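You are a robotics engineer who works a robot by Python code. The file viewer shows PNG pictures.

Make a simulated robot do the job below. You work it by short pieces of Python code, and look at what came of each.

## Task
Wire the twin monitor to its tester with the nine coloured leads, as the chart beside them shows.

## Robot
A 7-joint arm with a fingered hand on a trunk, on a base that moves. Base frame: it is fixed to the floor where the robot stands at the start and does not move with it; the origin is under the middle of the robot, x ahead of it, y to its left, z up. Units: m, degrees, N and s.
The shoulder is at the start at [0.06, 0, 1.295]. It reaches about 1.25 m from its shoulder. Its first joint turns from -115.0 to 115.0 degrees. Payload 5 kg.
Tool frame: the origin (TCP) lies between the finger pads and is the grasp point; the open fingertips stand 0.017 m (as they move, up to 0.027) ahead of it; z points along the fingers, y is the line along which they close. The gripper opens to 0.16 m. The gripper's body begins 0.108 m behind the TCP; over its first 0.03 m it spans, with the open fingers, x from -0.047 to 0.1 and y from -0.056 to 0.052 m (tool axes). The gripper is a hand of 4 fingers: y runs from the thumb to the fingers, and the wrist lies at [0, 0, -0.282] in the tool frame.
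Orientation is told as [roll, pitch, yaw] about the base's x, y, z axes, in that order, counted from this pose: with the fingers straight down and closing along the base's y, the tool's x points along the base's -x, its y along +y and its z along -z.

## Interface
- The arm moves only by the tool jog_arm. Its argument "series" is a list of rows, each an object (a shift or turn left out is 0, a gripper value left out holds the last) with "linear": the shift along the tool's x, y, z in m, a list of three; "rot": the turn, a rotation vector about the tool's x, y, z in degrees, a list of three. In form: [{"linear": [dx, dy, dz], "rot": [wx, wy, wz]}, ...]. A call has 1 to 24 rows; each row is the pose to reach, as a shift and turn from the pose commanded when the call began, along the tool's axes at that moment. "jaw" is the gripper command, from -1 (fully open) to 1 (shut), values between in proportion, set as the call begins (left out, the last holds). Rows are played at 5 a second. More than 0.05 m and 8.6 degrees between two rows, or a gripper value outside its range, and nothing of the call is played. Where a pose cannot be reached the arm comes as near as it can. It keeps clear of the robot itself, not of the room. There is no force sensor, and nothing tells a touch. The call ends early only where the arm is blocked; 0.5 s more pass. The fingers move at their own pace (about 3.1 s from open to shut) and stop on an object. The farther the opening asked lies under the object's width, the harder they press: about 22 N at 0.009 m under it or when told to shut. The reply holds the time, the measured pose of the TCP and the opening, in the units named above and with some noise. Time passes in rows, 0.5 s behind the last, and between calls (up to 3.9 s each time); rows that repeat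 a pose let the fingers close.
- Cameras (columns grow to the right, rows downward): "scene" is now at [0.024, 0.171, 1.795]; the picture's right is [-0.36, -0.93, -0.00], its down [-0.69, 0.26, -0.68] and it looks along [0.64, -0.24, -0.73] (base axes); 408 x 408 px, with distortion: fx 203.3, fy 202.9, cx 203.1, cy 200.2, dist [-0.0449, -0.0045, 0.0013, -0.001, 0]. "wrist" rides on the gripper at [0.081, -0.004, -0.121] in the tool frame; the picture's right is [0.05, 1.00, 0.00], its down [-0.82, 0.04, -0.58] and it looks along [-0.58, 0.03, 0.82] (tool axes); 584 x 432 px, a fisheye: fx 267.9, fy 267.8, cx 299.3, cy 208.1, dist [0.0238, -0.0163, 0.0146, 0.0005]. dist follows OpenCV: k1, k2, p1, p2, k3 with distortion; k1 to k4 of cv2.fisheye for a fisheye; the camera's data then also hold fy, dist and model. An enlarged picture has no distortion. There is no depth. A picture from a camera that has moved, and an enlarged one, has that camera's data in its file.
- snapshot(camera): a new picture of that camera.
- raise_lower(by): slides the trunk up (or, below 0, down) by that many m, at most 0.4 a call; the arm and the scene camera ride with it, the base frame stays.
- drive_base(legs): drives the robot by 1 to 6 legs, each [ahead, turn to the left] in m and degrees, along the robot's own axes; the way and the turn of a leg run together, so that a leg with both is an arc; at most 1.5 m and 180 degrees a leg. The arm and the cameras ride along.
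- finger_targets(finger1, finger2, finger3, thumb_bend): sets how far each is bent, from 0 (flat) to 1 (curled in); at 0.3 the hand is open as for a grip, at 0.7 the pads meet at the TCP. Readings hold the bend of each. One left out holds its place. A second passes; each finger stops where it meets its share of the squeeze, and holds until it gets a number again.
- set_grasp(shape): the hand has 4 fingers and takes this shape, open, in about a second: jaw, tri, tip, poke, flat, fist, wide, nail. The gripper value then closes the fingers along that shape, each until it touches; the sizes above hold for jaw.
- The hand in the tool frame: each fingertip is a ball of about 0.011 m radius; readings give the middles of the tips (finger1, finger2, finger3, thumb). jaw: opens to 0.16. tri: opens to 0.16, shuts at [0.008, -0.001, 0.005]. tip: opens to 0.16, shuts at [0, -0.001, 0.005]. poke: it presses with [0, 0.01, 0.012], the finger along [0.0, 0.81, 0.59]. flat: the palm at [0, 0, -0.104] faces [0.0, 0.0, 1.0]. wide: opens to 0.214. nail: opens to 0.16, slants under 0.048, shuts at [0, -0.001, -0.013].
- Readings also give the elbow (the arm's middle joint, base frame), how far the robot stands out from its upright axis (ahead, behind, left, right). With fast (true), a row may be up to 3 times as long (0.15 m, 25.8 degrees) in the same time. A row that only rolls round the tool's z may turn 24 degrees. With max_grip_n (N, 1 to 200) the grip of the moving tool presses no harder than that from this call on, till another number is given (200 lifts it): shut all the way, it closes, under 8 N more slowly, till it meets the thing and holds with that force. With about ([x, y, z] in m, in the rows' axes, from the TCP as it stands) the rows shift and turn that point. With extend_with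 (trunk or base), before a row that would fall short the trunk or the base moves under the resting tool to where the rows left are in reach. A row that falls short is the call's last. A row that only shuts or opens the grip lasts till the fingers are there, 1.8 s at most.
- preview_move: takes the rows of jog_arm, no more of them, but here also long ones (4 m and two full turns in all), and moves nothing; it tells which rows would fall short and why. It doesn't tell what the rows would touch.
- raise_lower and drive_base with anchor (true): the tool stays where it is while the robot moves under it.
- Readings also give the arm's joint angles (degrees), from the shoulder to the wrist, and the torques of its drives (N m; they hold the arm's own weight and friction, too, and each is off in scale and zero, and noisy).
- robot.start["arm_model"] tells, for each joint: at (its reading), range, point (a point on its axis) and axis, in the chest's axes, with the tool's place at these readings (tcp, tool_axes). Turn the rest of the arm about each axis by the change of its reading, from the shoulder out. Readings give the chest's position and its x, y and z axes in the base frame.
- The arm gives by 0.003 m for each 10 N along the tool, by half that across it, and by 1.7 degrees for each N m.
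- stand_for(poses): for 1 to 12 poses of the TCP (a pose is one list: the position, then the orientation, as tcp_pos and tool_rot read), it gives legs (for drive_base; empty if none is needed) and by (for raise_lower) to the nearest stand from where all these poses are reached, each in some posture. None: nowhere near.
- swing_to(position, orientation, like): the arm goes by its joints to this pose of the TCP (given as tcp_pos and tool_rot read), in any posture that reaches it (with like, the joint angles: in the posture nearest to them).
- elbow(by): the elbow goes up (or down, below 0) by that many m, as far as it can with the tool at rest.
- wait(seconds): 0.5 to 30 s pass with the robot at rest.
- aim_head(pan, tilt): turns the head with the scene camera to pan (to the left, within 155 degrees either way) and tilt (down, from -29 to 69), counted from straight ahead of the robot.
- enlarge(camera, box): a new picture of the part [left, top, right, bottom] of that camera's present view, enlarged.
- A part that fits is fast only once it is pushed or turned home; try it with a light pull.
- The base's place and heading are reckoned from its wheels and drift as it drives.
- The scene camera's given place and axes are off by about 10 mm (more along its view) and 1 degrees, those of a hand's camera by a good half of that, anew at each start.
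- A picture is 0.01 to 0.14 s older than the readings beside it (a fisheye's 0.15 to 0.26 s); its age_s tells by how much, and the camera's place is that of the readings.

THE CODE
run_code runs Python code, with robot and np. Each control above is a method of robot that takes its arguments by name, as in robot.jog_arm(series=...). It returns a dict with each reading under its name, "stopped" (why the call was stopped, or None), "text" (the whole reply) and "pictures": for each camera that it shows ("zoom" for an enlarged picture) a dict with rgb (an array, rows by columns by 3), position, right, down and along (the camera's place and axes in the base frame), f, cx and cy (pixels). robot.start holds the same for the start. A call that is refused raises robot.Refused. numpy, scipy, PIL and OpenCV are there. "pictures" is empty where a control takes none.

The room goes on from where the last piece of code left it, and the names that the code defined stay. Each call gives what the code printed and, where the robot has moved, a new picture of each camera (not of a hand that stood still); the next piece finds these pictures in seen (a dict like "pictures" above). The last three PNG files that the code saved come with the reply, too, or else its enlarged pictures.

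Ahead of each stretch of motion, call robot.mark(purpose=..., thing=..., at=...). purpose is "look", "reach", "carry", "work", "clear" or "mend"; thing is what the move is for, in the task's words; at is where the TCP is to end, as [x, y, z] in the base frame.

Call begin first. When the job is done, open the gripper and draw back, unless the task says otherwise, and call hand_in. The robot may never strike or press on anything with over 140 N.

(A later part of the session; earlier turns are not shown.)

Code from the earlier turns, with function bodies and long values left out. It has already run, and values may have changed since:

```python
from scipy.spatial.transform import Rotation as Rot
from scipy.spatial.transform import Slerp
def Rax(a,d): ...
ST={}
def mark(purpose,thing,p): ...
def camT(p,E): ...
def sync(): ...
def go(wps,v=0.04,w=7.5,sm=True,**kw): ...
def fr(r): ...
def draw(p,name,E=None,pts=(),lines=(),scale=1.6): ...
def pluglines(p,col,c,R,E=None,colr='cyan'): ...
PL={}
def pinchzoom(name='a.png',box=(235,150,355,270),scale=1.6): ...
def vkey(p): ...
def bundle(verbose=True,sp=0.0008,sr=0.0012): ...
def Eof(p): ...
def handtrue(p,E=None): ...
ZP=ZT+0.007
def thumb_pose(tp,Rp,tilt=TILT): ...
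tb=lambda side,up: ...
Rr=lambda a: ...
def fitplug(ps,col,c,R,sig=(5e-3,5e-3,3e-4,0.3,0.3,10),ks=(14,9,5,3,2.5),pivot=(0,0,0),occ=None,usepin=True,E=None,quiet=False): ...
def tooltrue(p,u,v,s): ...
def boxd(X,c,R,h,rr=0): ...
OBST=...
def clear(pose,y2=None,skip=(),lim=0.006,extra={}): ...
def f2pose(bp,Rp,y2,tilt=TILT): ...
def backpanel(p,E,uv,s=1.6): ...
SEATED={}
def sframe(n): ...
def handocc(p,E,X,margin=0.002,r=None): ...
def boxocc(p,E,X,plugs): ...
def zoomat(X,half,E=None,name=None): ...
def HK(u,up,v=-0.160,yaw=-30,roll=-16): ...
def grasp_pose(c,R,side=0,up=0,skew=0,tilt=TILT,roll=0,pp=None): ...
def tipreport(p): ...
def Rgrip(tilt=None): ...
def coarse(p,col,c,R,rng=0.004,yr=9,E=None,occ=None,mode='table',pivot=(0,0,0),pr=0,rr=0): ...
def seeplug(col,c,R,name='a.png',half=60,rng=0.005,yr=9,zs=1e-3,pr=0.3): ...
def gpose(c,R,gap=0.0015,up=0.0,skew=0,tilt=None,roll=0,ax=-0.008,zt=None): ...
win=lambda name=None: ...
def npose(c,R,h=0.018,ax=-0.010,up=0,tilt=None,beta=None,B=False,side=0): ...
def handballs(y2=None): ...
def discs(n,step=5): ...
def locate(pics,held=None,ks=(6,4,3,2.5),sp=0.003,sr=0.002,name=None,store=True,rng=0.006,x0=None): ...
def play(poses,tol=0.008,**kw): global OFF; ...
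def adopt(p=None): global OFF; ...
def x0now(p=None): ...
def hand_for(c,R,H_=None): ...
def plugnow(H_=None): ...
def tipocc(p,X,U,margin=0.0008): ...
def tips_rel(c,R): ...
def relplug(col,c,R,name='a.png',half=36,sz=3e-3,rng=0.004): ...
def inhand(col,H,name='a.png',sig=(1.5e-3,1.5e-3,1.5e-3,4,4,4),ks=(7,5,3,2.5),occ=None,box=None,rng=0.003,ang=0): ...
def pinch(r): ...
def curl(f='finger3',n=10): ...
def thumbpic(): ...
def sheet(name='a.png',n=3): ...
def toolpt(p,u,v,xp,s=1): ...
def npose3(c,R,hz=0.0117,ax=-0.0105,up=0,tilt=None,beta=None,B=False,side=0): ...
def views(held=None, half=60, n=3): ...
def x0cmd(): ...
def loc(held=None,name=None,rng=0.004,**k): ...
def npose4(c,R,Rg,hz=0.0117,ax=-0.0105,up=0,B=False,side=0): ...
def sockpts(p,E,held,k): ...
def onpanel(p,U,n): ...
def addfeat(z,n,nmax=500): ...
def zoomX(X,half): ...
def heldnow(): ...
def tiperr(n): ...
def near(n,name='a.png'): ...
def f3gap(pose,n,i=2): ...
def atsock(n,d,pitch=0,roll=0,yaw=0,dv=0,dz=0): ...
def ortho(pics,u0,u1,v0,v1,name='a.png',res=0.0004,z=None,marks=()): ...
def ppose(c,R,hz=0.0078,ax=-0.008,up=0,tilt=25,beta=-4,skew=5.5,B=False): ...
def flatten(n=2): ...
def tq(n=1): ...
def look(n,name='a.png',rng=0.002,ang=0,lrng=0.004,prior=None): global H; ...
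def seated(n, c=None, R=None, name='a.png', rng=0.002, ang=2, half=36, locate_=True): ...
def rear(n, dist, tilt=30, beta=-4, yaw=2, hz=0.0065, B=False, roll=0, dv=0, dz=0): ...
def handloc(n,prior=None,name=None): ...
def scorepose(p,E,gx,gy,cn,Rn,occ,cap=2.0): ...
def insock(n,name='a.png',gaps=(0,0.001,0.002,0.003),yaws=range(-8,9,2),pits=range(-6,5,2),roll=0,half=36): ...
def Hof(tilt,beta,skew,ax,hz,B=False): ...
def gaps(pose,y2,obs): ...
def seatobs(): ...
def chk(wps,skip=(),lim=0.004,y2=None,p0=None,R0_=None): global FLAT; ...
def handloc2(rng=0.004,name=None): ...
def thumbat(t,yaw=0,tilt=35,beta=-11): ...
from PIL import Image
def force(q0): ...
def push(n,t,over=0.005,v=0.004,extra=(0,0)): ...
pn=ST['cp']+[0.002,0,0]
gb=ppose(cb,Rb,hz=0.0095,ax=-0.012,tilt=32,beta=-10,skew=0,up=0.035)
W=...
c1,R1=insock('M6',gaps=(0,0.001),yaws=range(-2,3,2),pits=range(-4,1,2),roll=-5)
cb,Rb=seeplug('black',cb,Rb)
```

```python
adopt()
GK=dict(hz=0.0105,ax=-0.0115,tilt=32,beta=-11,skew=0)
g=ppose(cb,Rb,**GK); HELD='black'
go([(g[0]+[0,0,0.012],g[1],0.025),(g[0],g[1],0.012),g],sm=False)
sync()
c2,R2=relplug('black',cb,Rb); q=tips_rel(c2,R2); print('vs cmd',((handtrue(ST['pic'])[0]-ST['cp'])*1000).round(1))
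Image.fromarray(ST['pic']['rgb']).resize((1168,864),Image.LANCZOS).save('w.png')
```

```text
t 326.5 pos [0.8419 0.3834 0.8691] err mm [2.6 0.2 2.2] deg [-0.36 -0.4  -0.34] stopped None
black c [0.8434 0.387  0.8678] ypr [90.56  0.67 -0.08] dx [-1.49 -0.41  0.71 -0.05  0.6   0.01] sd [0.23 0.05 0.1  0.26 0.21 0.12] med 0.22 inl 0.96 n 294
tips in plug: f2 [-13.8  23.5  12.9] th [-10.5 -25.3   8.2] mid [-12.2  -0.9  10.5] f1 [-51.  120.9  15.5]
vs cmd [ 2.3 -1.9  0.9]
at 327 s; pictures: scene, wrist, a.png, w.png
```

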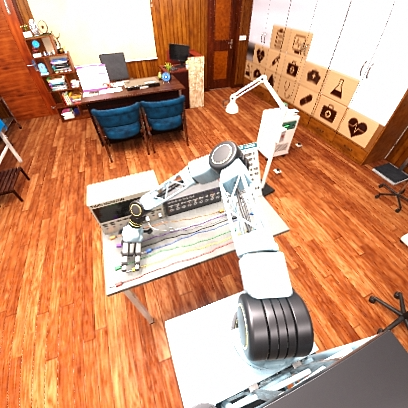

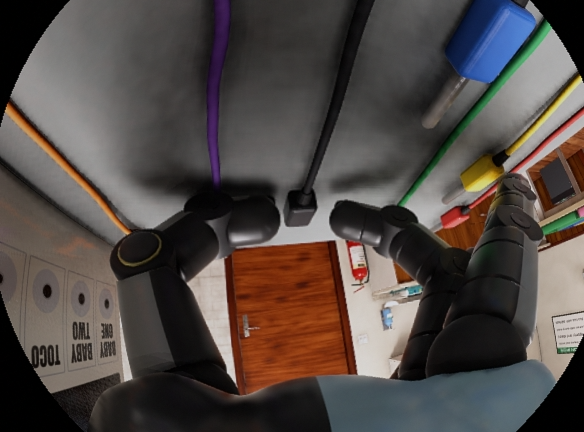

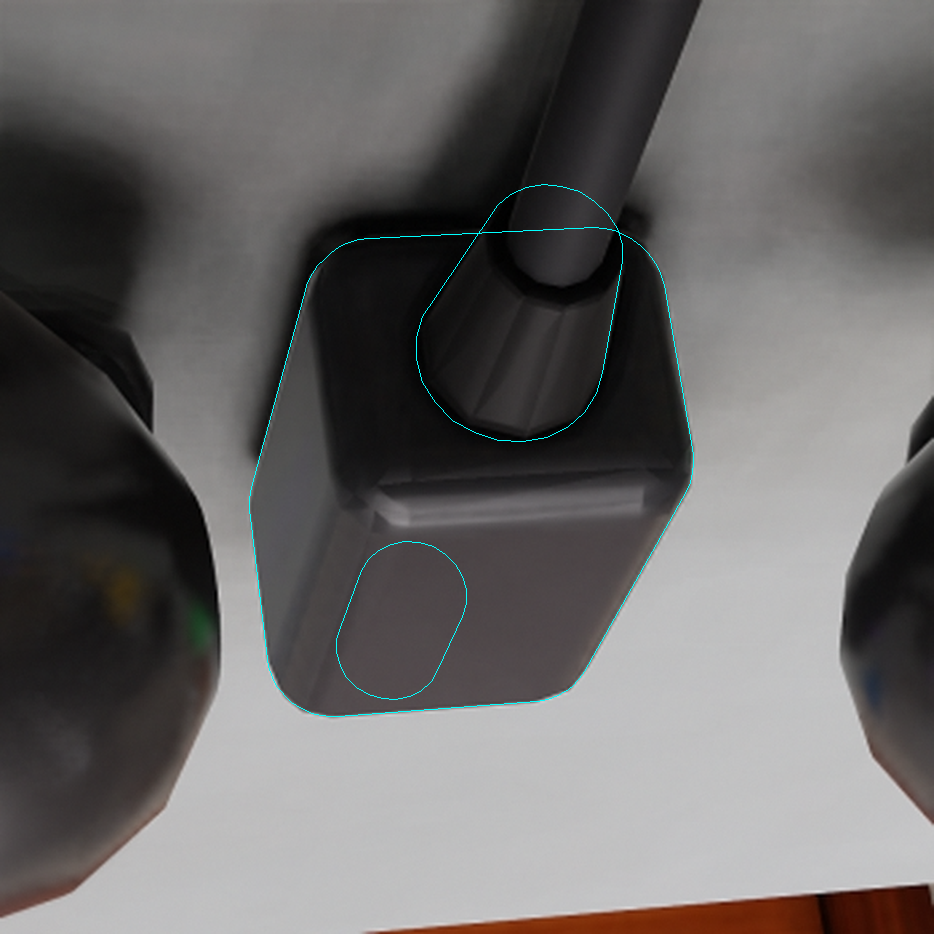

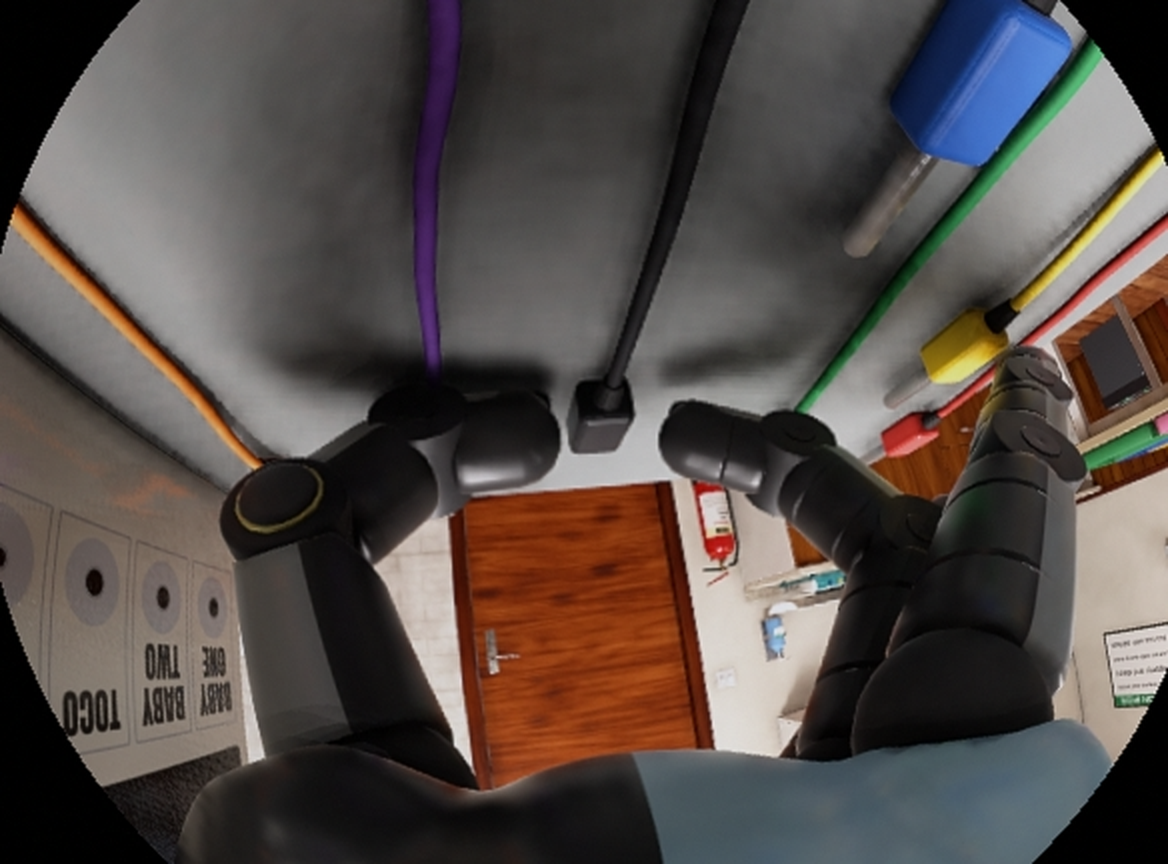

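```python
hp,hR=handtrue(ST['pic']); d=R2@np.array([0.0013,0.0003,-0.0003])
H=((c2-hp-d)@hR,hR.T@R2)
g=(ST['cp']+d,ST['cR'])
go([g]*5,sm=False,jaw=1,max_grip_n=6); fr(ST['r'])
PL.pop('blackL',None)
tgt=hand_for(*atsock('M7',0.03,roll=-10))
mark('carry','black lead, monitor end',tgt[0])
go([(g[0]+[0,0,0.008],g[1],0.009),(g[0]+[0,-0.004,0.03],g[1],0.012)],sm=False); fr(ST['r'])
sync(); H=inhand('black',H,rng=0.002,ang=1)
Image.fromarray(ST['pic']['rgb']).resize((1168,864),Image.LANCZOS).save('w.png')
```

```text
t 328.0 pos [0.8399 0.3837 0.8697] err mm [ 0.9 -0.8  3. ] deg [-0.59  0.24 -0.1 ] stopped None
t 328.0 [0.03, 0.73, 0.08, 0.57] [[30.1, 122.9, -12.7], [-0.6, 14.7, -12.3], [-30.0, 117.3, -8.1], [-0.2, -20.1, -14.1]] 0.0093
t 329.2 pos [0.8401 0.3819 0.8989] err mm [1.1 1.4 2.2] deg [-0.08  0.13 -0.06] stopped None
t 329.2 [0.17, 0.73, 0.24, 0.58] [[29.4, 105.9, 0.0], [-0.2, 12.4, -11.2], [-29.6, 98.3, 2.8], [-0.7, -18.7, -12.5]] 0.007
black c [0.842  0.3857 0.8958] ypr [90.4  -2.   -0.05] dx [ 1.71  0.67 -0.92 -6.5  -2.41 -0.3 ] sd [0.42 0.12 0.2  0.67 0.36 0.66] med 0.27 inl 0.98 n 121
tips in plug [[-12.3, 12.3, 13.7], [-9.5, -18.5, 9.8]] H [-4.09 -3.13  4.08] tilt 29.4 change mm [ 1.46 -0.24 -1.99] deg [-0.5  -2.38 -0.43]
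at 329 s; pictures: scene, wrist, a.png, w.png
```

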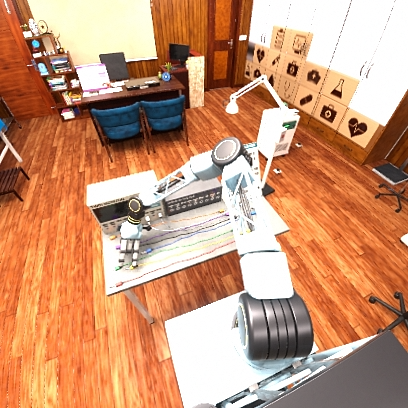

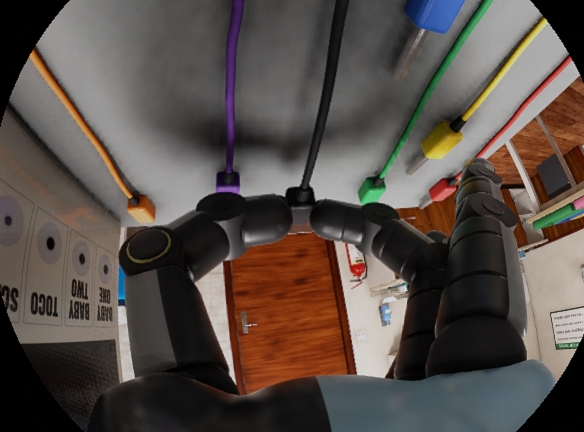

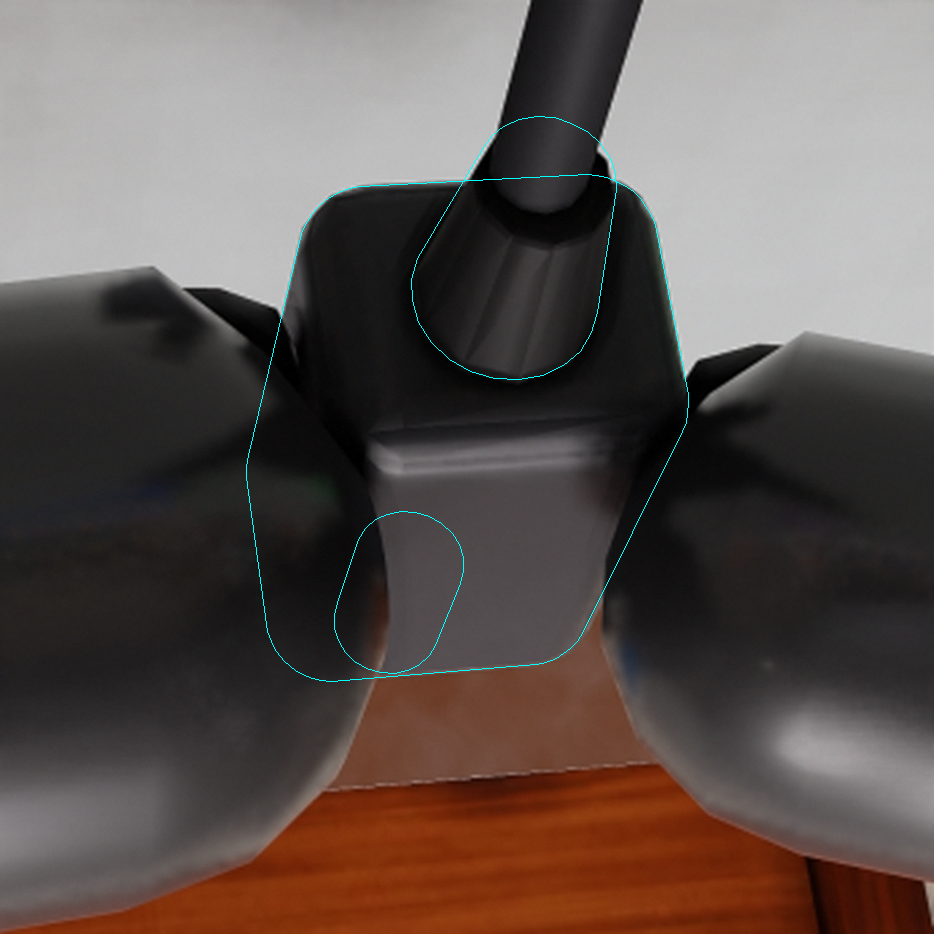

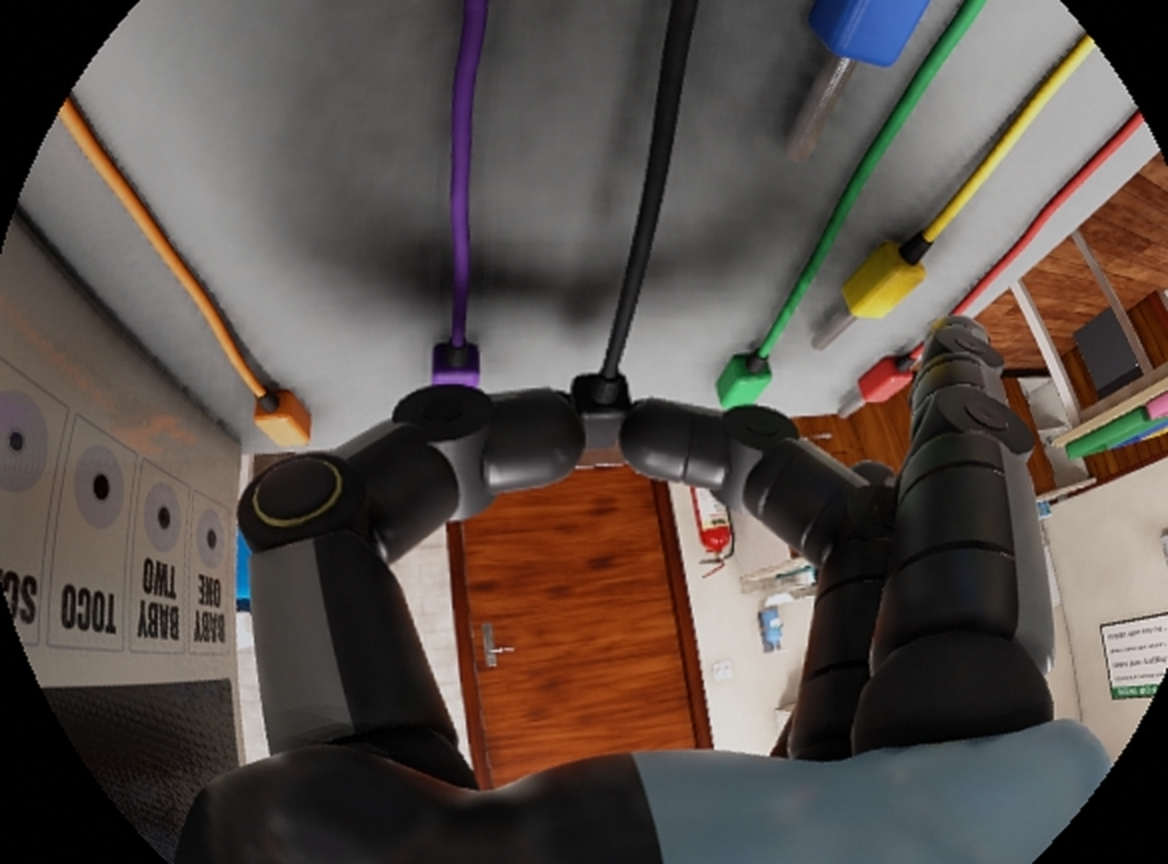

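```python
FLAT=True; ob=seatobs()
for roll in (-9,-11,-13,-15):
    for yaw in (0,2):
        hp=hand_for(*atsock('M7',-0.009,roll=roll,yaw=yaw,pitch=0.5))
        print(roll,yaw,gaps(hp,None,ob|{'mon':OBST['monitor']}),Rot.from_matrix(hp[1]).as_euler('ZYX',degrees=True).round(1))
FLAT=None
```

```text
-9 0 M8 th.0  -0.7 | M8tail th.0   4.4 | M6 f2.0   3.0 | M6tail f2.0   7.0 | mon f3.0   2.5 [-174.7   29.   179.1]
-9 2 M8 th.0  -1.2 | M8tail th.0   4.3 | M6 f2.0   3.8 | M6tail f2.0   7.5 | mon f3.0   6.9 [-172.7   29.   179.1]
-11 0 M8 th.0   0.3 | M8tail th.0   5.6 | M6 f2.0   2.0 | M6tail f2.0   5.9 | mon f3.0   2.5 [-173.6   28.8 -178.6]
-11 2 M8 th.0  -0.2 | M8tail th.0   5.4 | M6 f2.0   2.8 | M6tail f2.0   6.4 | mon f3.0   7.0 [-171.6   28.8 -178.6]
-13 0 M8 th.0   1.4 | M8tail th.0   6.7 | M6 f2.0   1.0 | M6tail f2.0   4.7 | mon f3.0   2.5 [-172.5   28.5 -176.3]
-13 2 M8 th.0   0.8 | M8tail th.0   6.5 | M6 f2.0   1.8 | M6tail f2.0   5.2 | mon f3.0   7.0 [-170.5   28.5 -176.3]
-15 0 M8 th.0   2.4 | M8tail th.0   7.8 | M6 f2.0   0.0 | M6tail f2.0   3.5 | mon f3.0   2.6 [-171.4   28.2 -174.1]
-15 2 M8 th.0   1.9 | M8tail th.0   7.6 | M6 f2.0   0.9 | M6tail f2.0   3.9 | mon f3.0   7.1 [-169.4   28.2 -174.1]
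at 329 s; pictures: none, as the robot has not moved
```

```python
KW=dict(roll=-12.5,yaw=0,pitch=1.0)
tgt=hand_for(*atsock('M7',0.022,**KW))
sl=Slerp([0,1],Rot.from_matrix([ST['cR'],tgt[1]]))
W=[(np.array([0.87,0.31,0.945]),sl(0.45).as_matrix()),(tgt[0]+[-0.015,0.01,0.03],sl(0.97).as_matrix()),(tgt[0],tgt[1],0.015)]
chk(W,skip=('table',),lim=0.008)
go(W+[tgt],v=0.03,jaw=1,max_grip_n=200)
flatten()
t=look('M7')
Image.fromarray(ST['pic']['rgb']).resize((1168,864),Image.LANCZOS).save('w.png')
```

```text
near: {'M8tail-th.0': (6.5, 38), 'M6tail-f2.0': (6.5, 38)} of 39
t 333.2 pos [0.9393 0.1999 0.915 ] err mm [-1.   2.3  0.6] deg [-0.18  0.27 -0.14] stopped None
t 335.1 [0.01, 0.73, 0.02, 0.58] [[30.3, 125.3, -16.4], [-0.2, 12.4, -11.2], [-30.5, 122.1, -13.3], [-0.7, -18.7, -12.5]] 0.1324
locate dpos [-0.87  0.83  0.56] drot [ 0.02 -0.07 -0.01] med 0.39 inl 0.97 n 1159 ['M2', 'M3', 'M6', 'M7', 'txt']
true-cmd [-1.97  0.69 -0.03]
black c [0.9457 0.1959 0.9114] ypr [  1.47   1.04 -11.  ] dx [ 1.81  0.74 -0.75  1.65 -0.45  1.39] sd [0.6  0.15 0.29 0.89 0.53 0.88] med 0.50 inl 0.86 n 123
tips in plug [[-13.5, 12.5, 14.7], [-11.5, -18.4, 11.7]] H [-4.88 -2.94  6.04] tilt 29.2 change mm [ 1.62  0.56 -1.24] deg [ 1.65 -0.45  1.39]
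finger gap 32.8
tip rel. hole mm [-22.4    1.47  -1.43] ypr [  1.31   1.04 -11.  ]
at 335 s; pictures: scene, wrist, a.png, w.png
```

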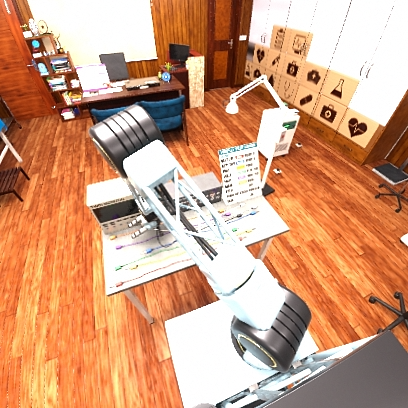

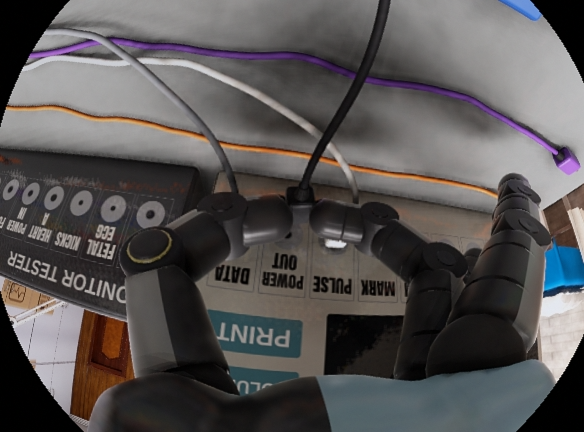

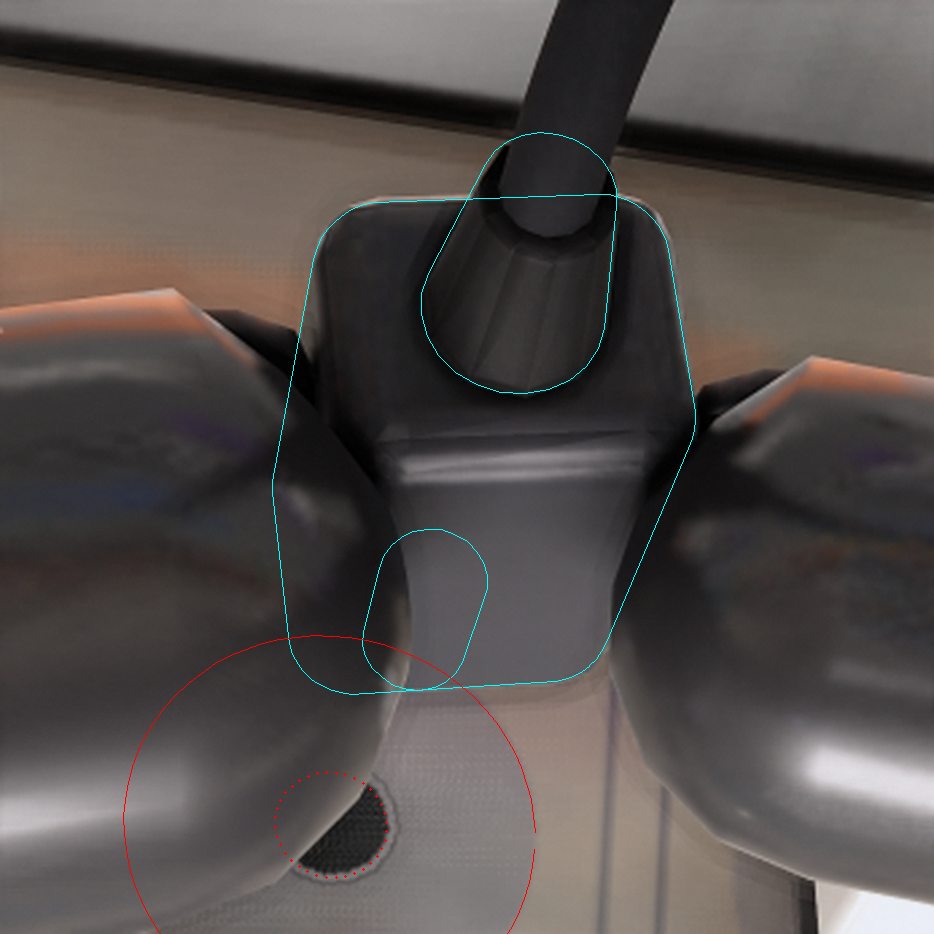

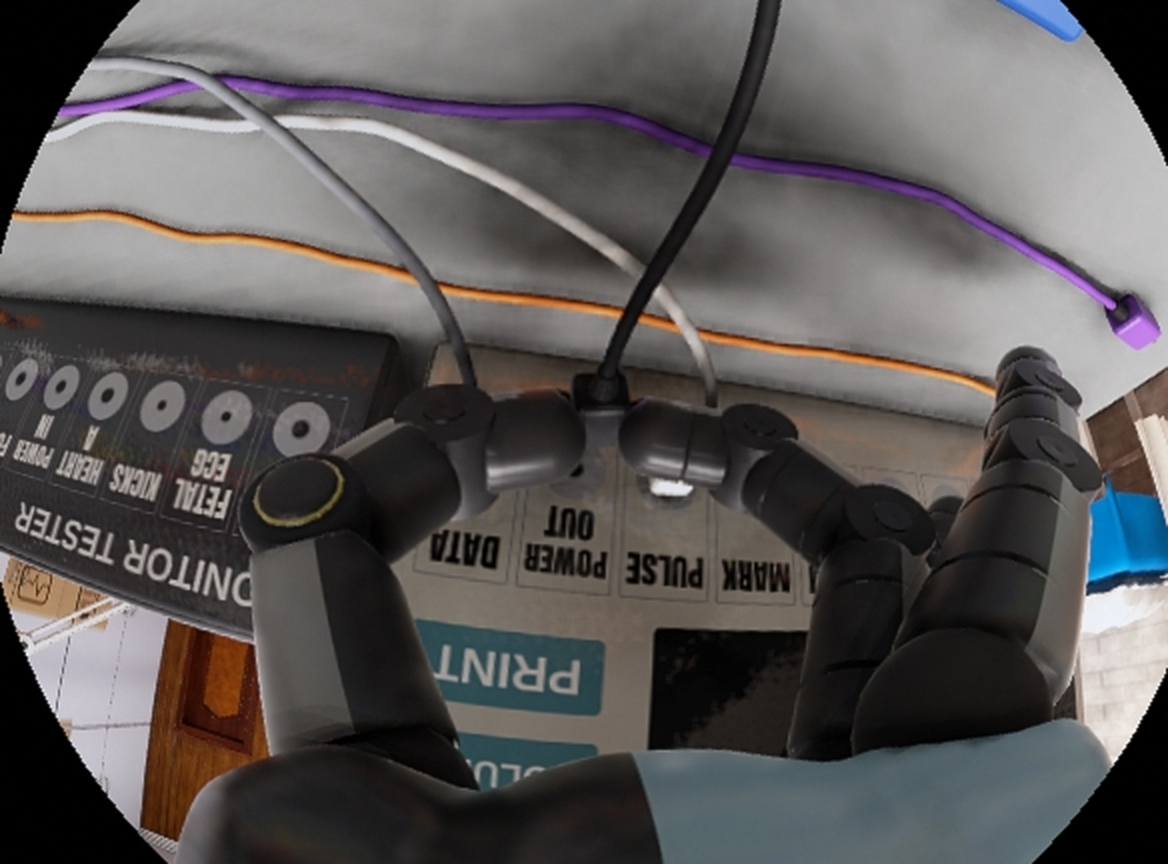

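```python
H=inhand('black',H,rng=0,ks=(5,4,3,2.5),sig=(3e-3,2e-3,2e-3,3,3,3),name='b.png'); tiperr('M7')
adopt()
KW=dict(roll=-11.5,yaw=0.6,pitch=1.0)
home=hand_for(*atsock('M7',-0.009,**KW)); FLAT=True; print(gaps(home,None,ob|{'mon':OBST['monitor']})); FLAT=None
```

```text
black c [0.9458 0.1959 0.9114] ypr [  1.48   0.93 -10.87] dx [ 0.12  0.05 -0.03  0.13 -0.12 -0.02] sd [0.6  0.13 0.3  0.9  0.53 0.83] med 0.45 inl 0.90 n 123
tips in plug [[-13.6, 12.5, 14.7], [-11.6, -18.5, 11.8]] H [-4.97 -2.9   6.14] tilt 29.0 change mm [ 0.12  0.05 -0.03] deg [ 0.13 -0.12 -0.02]
tip rel. hole mm [-22.27   1.52  -1.42] ypr [  1.31   0.93 -10.87]
M8 th.0   3.2 | M8tail th.0   8.1 | M6 f2.0   3.0 | M6tail f2.0   6.4 | mon f3.0   2.0
at 335 s; pictures: b.png
```

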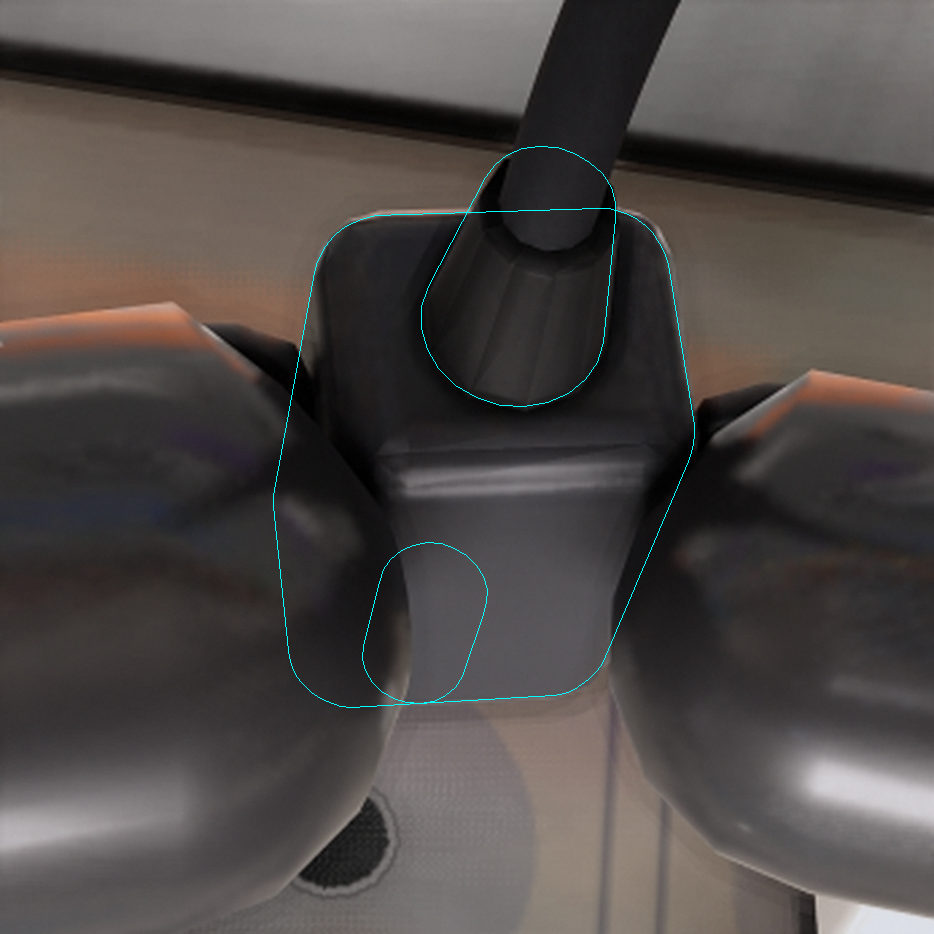

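```python
z=ST['z']; im=z['rgb'].astype('f4')
g=np.clip((im-20)*255/130,0,255).astype('uint8'); z2=dict(z); z2['rgb']=g
cam=camT(z,Eof(z))[0]; c_,R_=plugnow(); vd=(c_-cam)/np.linalg.norm(c_-cam)
c_n=c_-vd*0.0022
draw(z2,'b.png',E=Eof(z),lines=pluglines(z,'black',c_n,R_,E=Eof(z))[:1])
Image.fromarray(g).resize((934,934),Image.LANCZOS).save('a.png')
```

```text
at 335 s; pictures: b.png, a.png
```

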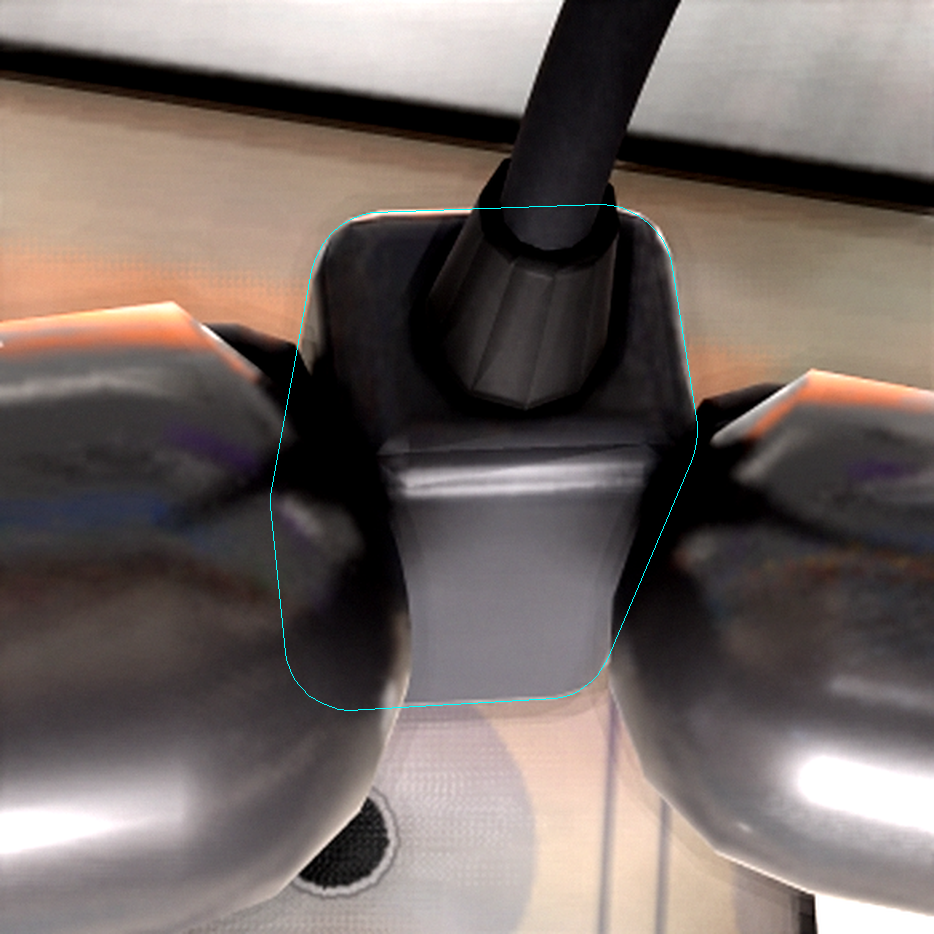

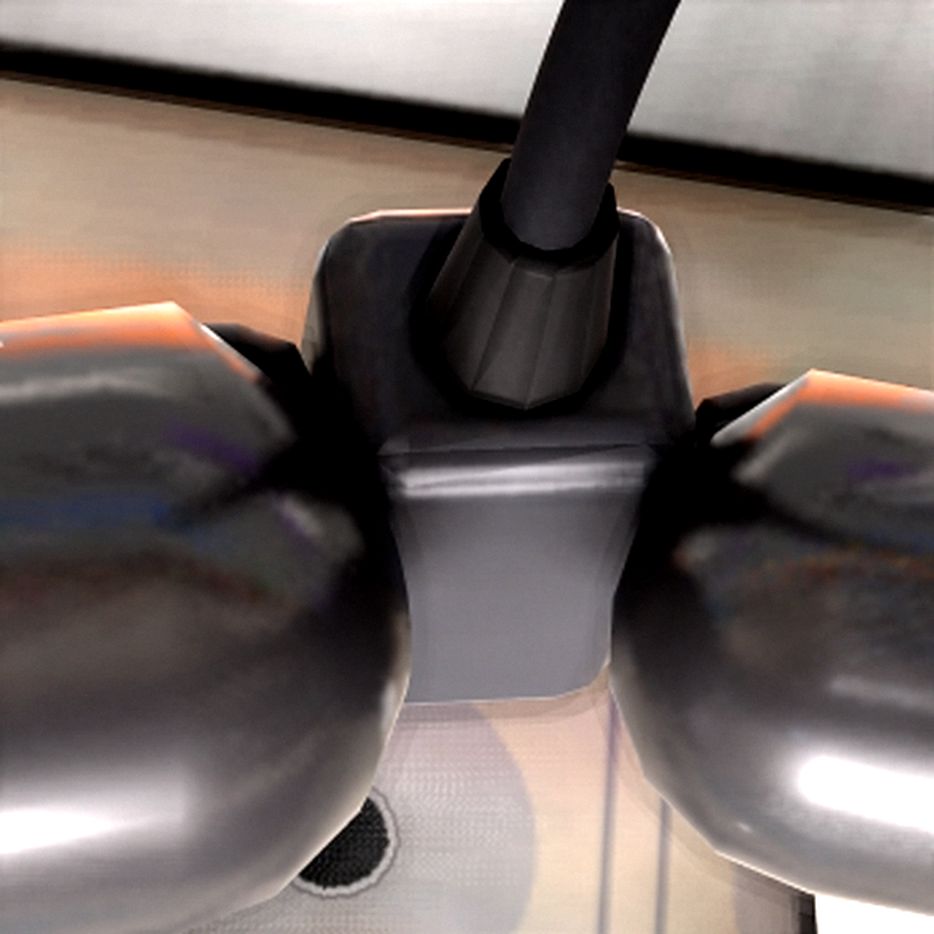

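```python
hp,hR=handtrue(ST['pic']); c_n=c_-vd*0.0018
H=((c_n-hp)@hR,hR.T@R_@Rax('y',0.4)); tiperr('M7'); tips_rel(*plugnow())
KW=dict(roll=-11.5,yaw=1.0,pitch=1.0)
home=hand_for(*atsock('M7',-0.009,**KW)); FLAT=True; print(gaps(home,None,ob|{'mon':OBST['monitor']})); FLAT=None
tgt=hand_for(*atsock('M7',0.0025,**KW))
mark('work','black lead into POWER OUT socket of the monitor',home[0])
go([tgt,tgt],v=0.012,sm=False)
Hk=H; t=look('M7',rng=0); Hf=H; H=Hk; t=tiperr('M7')
Image.fromarray(ST['pic']['rgb']).resize((1168,864),Image.LANCZOS).save('w.png')
```

```text
tip rel. hole mm [-23.85   1.3   -0.74] ypr [  1.24   1.32 -10.87]
tips in plug: f2 [-12.1  12.8  13.8] th [-10.1 -18.2  10.9] mid [-11.1  -2.7  12.4] f1 [-49.3 123.6  18.7]
M8 th.0   2.1 | M8tail th.0   7.5 | M6 f2.0   1.7 | M6tail f2.0   5.5 | mon f3.0   1.7
t 336.2 pos [0.9595 0.1969 0.9155] err mm [-0.1 -0.3  0.6] deg [-0.1   0.01  0.22] stopped None
locate dpos [-1.37  0.46  0.73] drot [ 0.06 -0.07 -0.08] med 0.40 inl 0.94 n 1023 ['M3', 'M4', 'M7', 'txt']
true-cmd [-0.62 -0.72  0.74]
black c [0.9653 0.1939 0.9135] ypr [  0.9    0.75 -11.39] dx [ 0.35  0.05 -0.08  0.16 -0.1  -0.44] sd [0.61 0.17 0.3  0.79 0.45 0.86] med 0.37 inl 0.89 n 122
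tips in plug [[-12.6, 12.6, 13.9], [-10.3, -18.3, 11.1]] H [-4.23 -2.97  4.9 ] tilt 29.3 change mm [ 0.35  0.05 -0.08] deg [ 0.16 -0.1  -0.44]
finger gap 12.8
tip rel. hole mm [-2.76 -0.77  0.75] ypr [  0.73   0.75 -11.39]
tip rel. hole mm [-3.11 -0.64  0.77] ypr [  1.15   0.94 -11.54]
at 336 s; pictures: scene, wrist, a.png, w.png
```

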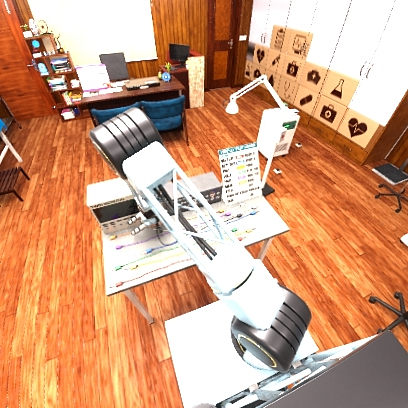

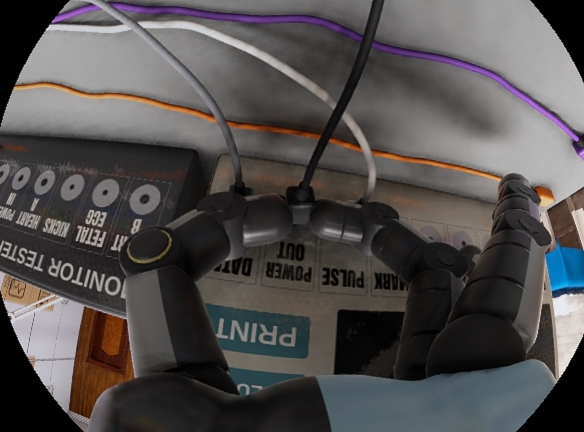

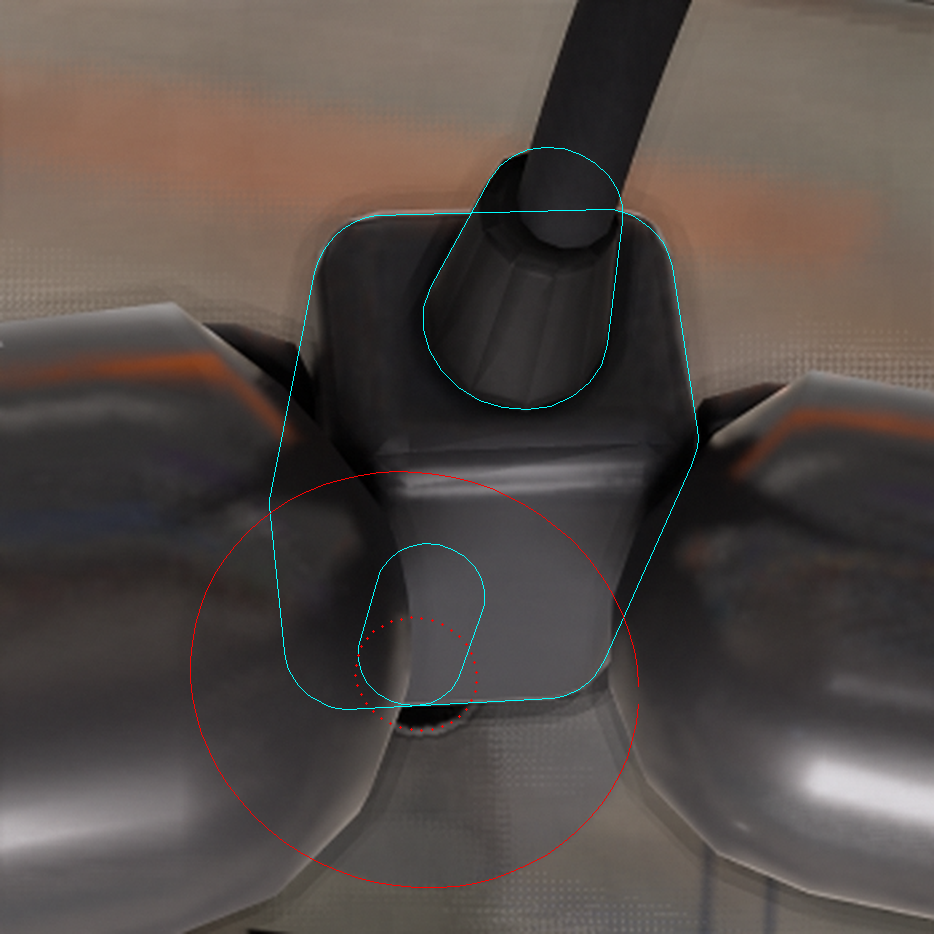

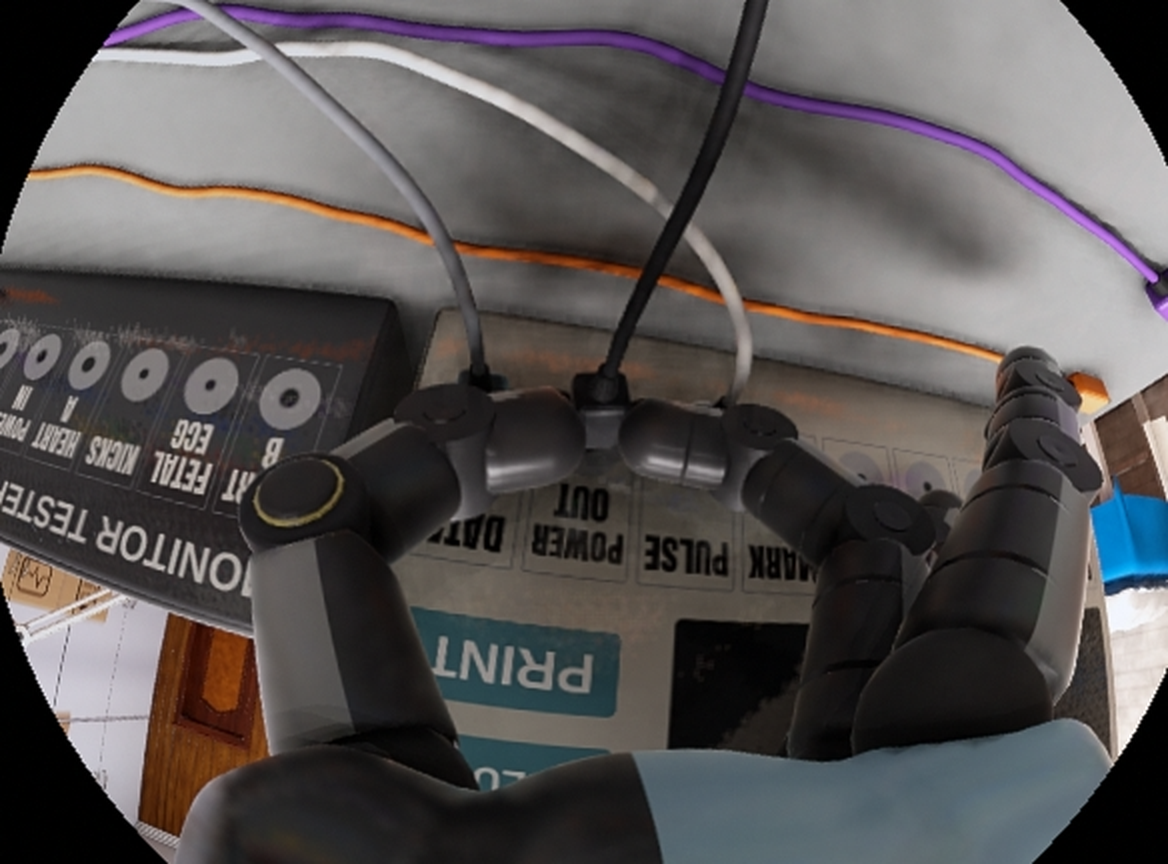

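```python
push('M7',t,over=0.005,extra=(0,0.0001))
t=look('M7',rng=0.002,prior=ST['home']-[0.001,0,0])
Image.fromarray(ST['pic']['rgb']).resize((1168,864),Image.LANCZOS).save('w.png')
```

```text
t 337.7 pos [0.9726 0.1978 0.9167] err mm [-4.1 -0.1  2.5] deg [0.03 0.32 0.42] stopped None
dtorque [ 0.03 -2.29  1.79 -7.96 -0.11 -2.83 -0.06] F ~ 12.1 / 10.9 N
locate dpos [-3.25  0.22 -0.52] drot [ 0.05 -0.1  -0.16] med 0.46 inl 0.90 n 852 ['M3', 'M4', 'M5', 'M7', 'txt']
true-cmd [-6.42 -1.02  1.47]
black c [0.9764 0.1945 0.9119] ypr [  1.95   0.22 -10.55] dx [ 0.98  0.24 -0.1   0.86 -1.08  0.33] sd [0.76 0.18 0.39 0.72 0.55 0.84] med 0.56 inl 0.78 n 134
tips in plug [[-12.0, 12.5, 15.5], [-10.2, -18.5, 13.0]] H [-3.34 -2.69  6.19] tilt 28.4 change mm [ 0.2   0.53 -1.59] deg [ 0.86 -1.08  0.33]
finger gap 0.5
tip rel. hole mm [ 8.34  0.2  -0.58] ypr [  1.79   0.22 -10.55]
at 338 s; pictures: scene, wrist, a.png, w.png
```

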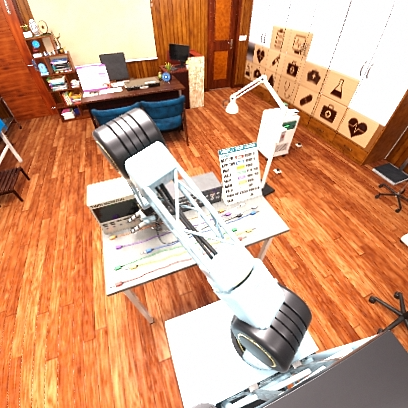

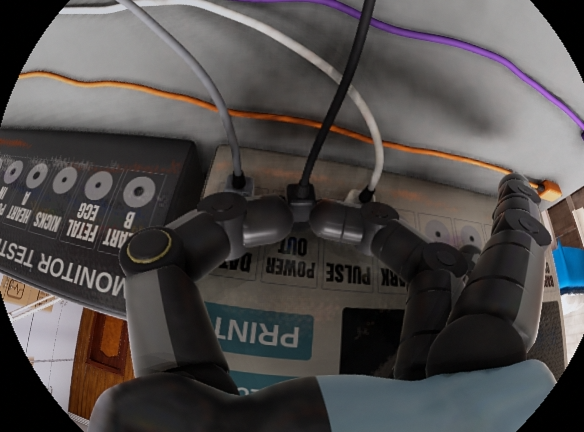

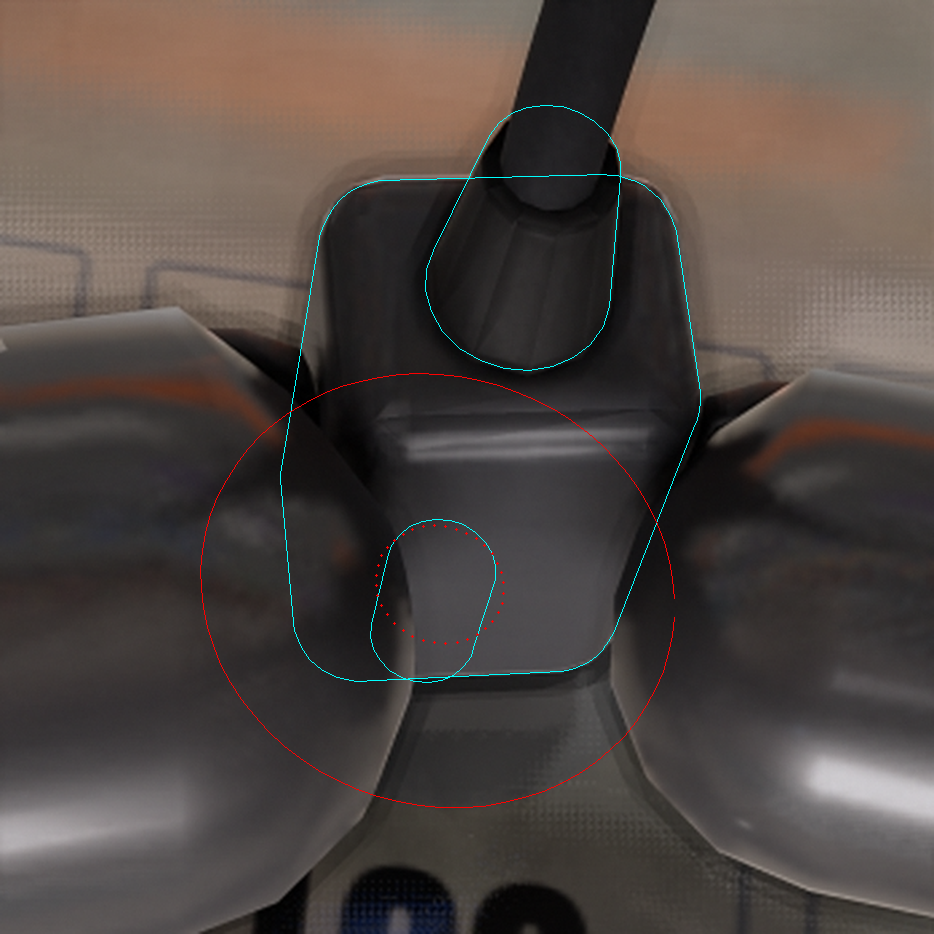

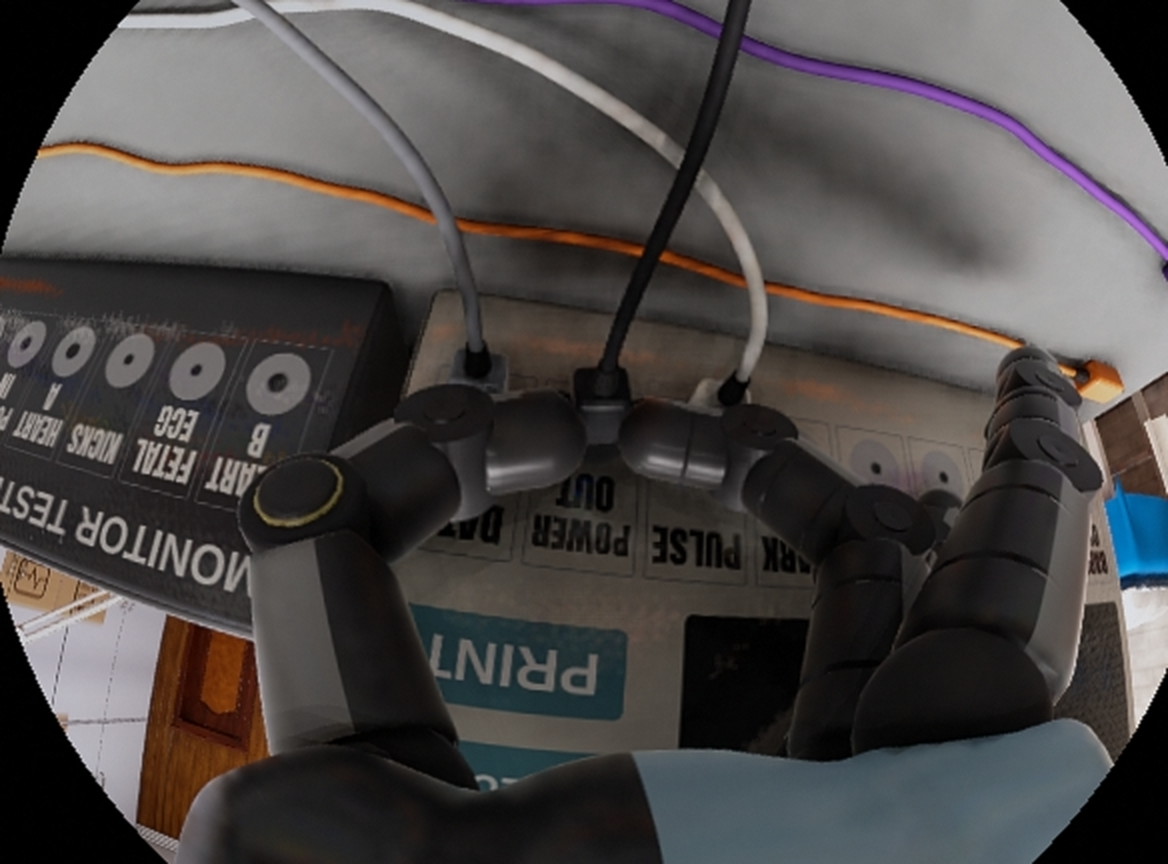

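```python
c1,R1=insock('M7',name='b.png',gaps=(0,0.0005,0.001,0.0015,0.002,0.003),yaws=range(-2,5,1),pits=range(-4,3,1),roll=-11)
z=ST['z']; g=np.clip((z['rgb'].astype('f4')-15)*255/110,0,255).astype('uint8'); z2=dict(z); z2['rgb']=g
draw(z2,'a.png',E=Eof(z),lines=pluglines(z,'black',*atsock('M7',-0.009,roll=-10.6,yaw=1.5,pitch=-0.5),E=Eof(z))[:1])
print(ST['r']['joint torques'], ST['q0'])
```

```text
black c [0.9755 0.1944 0.9125] ypr [  2.12   0.83 -10.35] dx [-0.08  0.06 -0.25  0.65  0.83  0.11] sd [0.67 0.25 0.22 0.64 0.49 0.66] med 0.40 inl 0.79 n 136
M7 front face gap 1.58 lat -0.17 -0.18 ypr [  2.    0.8 -10.3]
[-1.06, -42.55, -4.92, -16.09, 0.29, -3.32, 0.26] [ -1.09 -40.26  -6.71  -8.13   0.4   -0.49   0.32]
at 338 s; pictures: b.png, a.png
```

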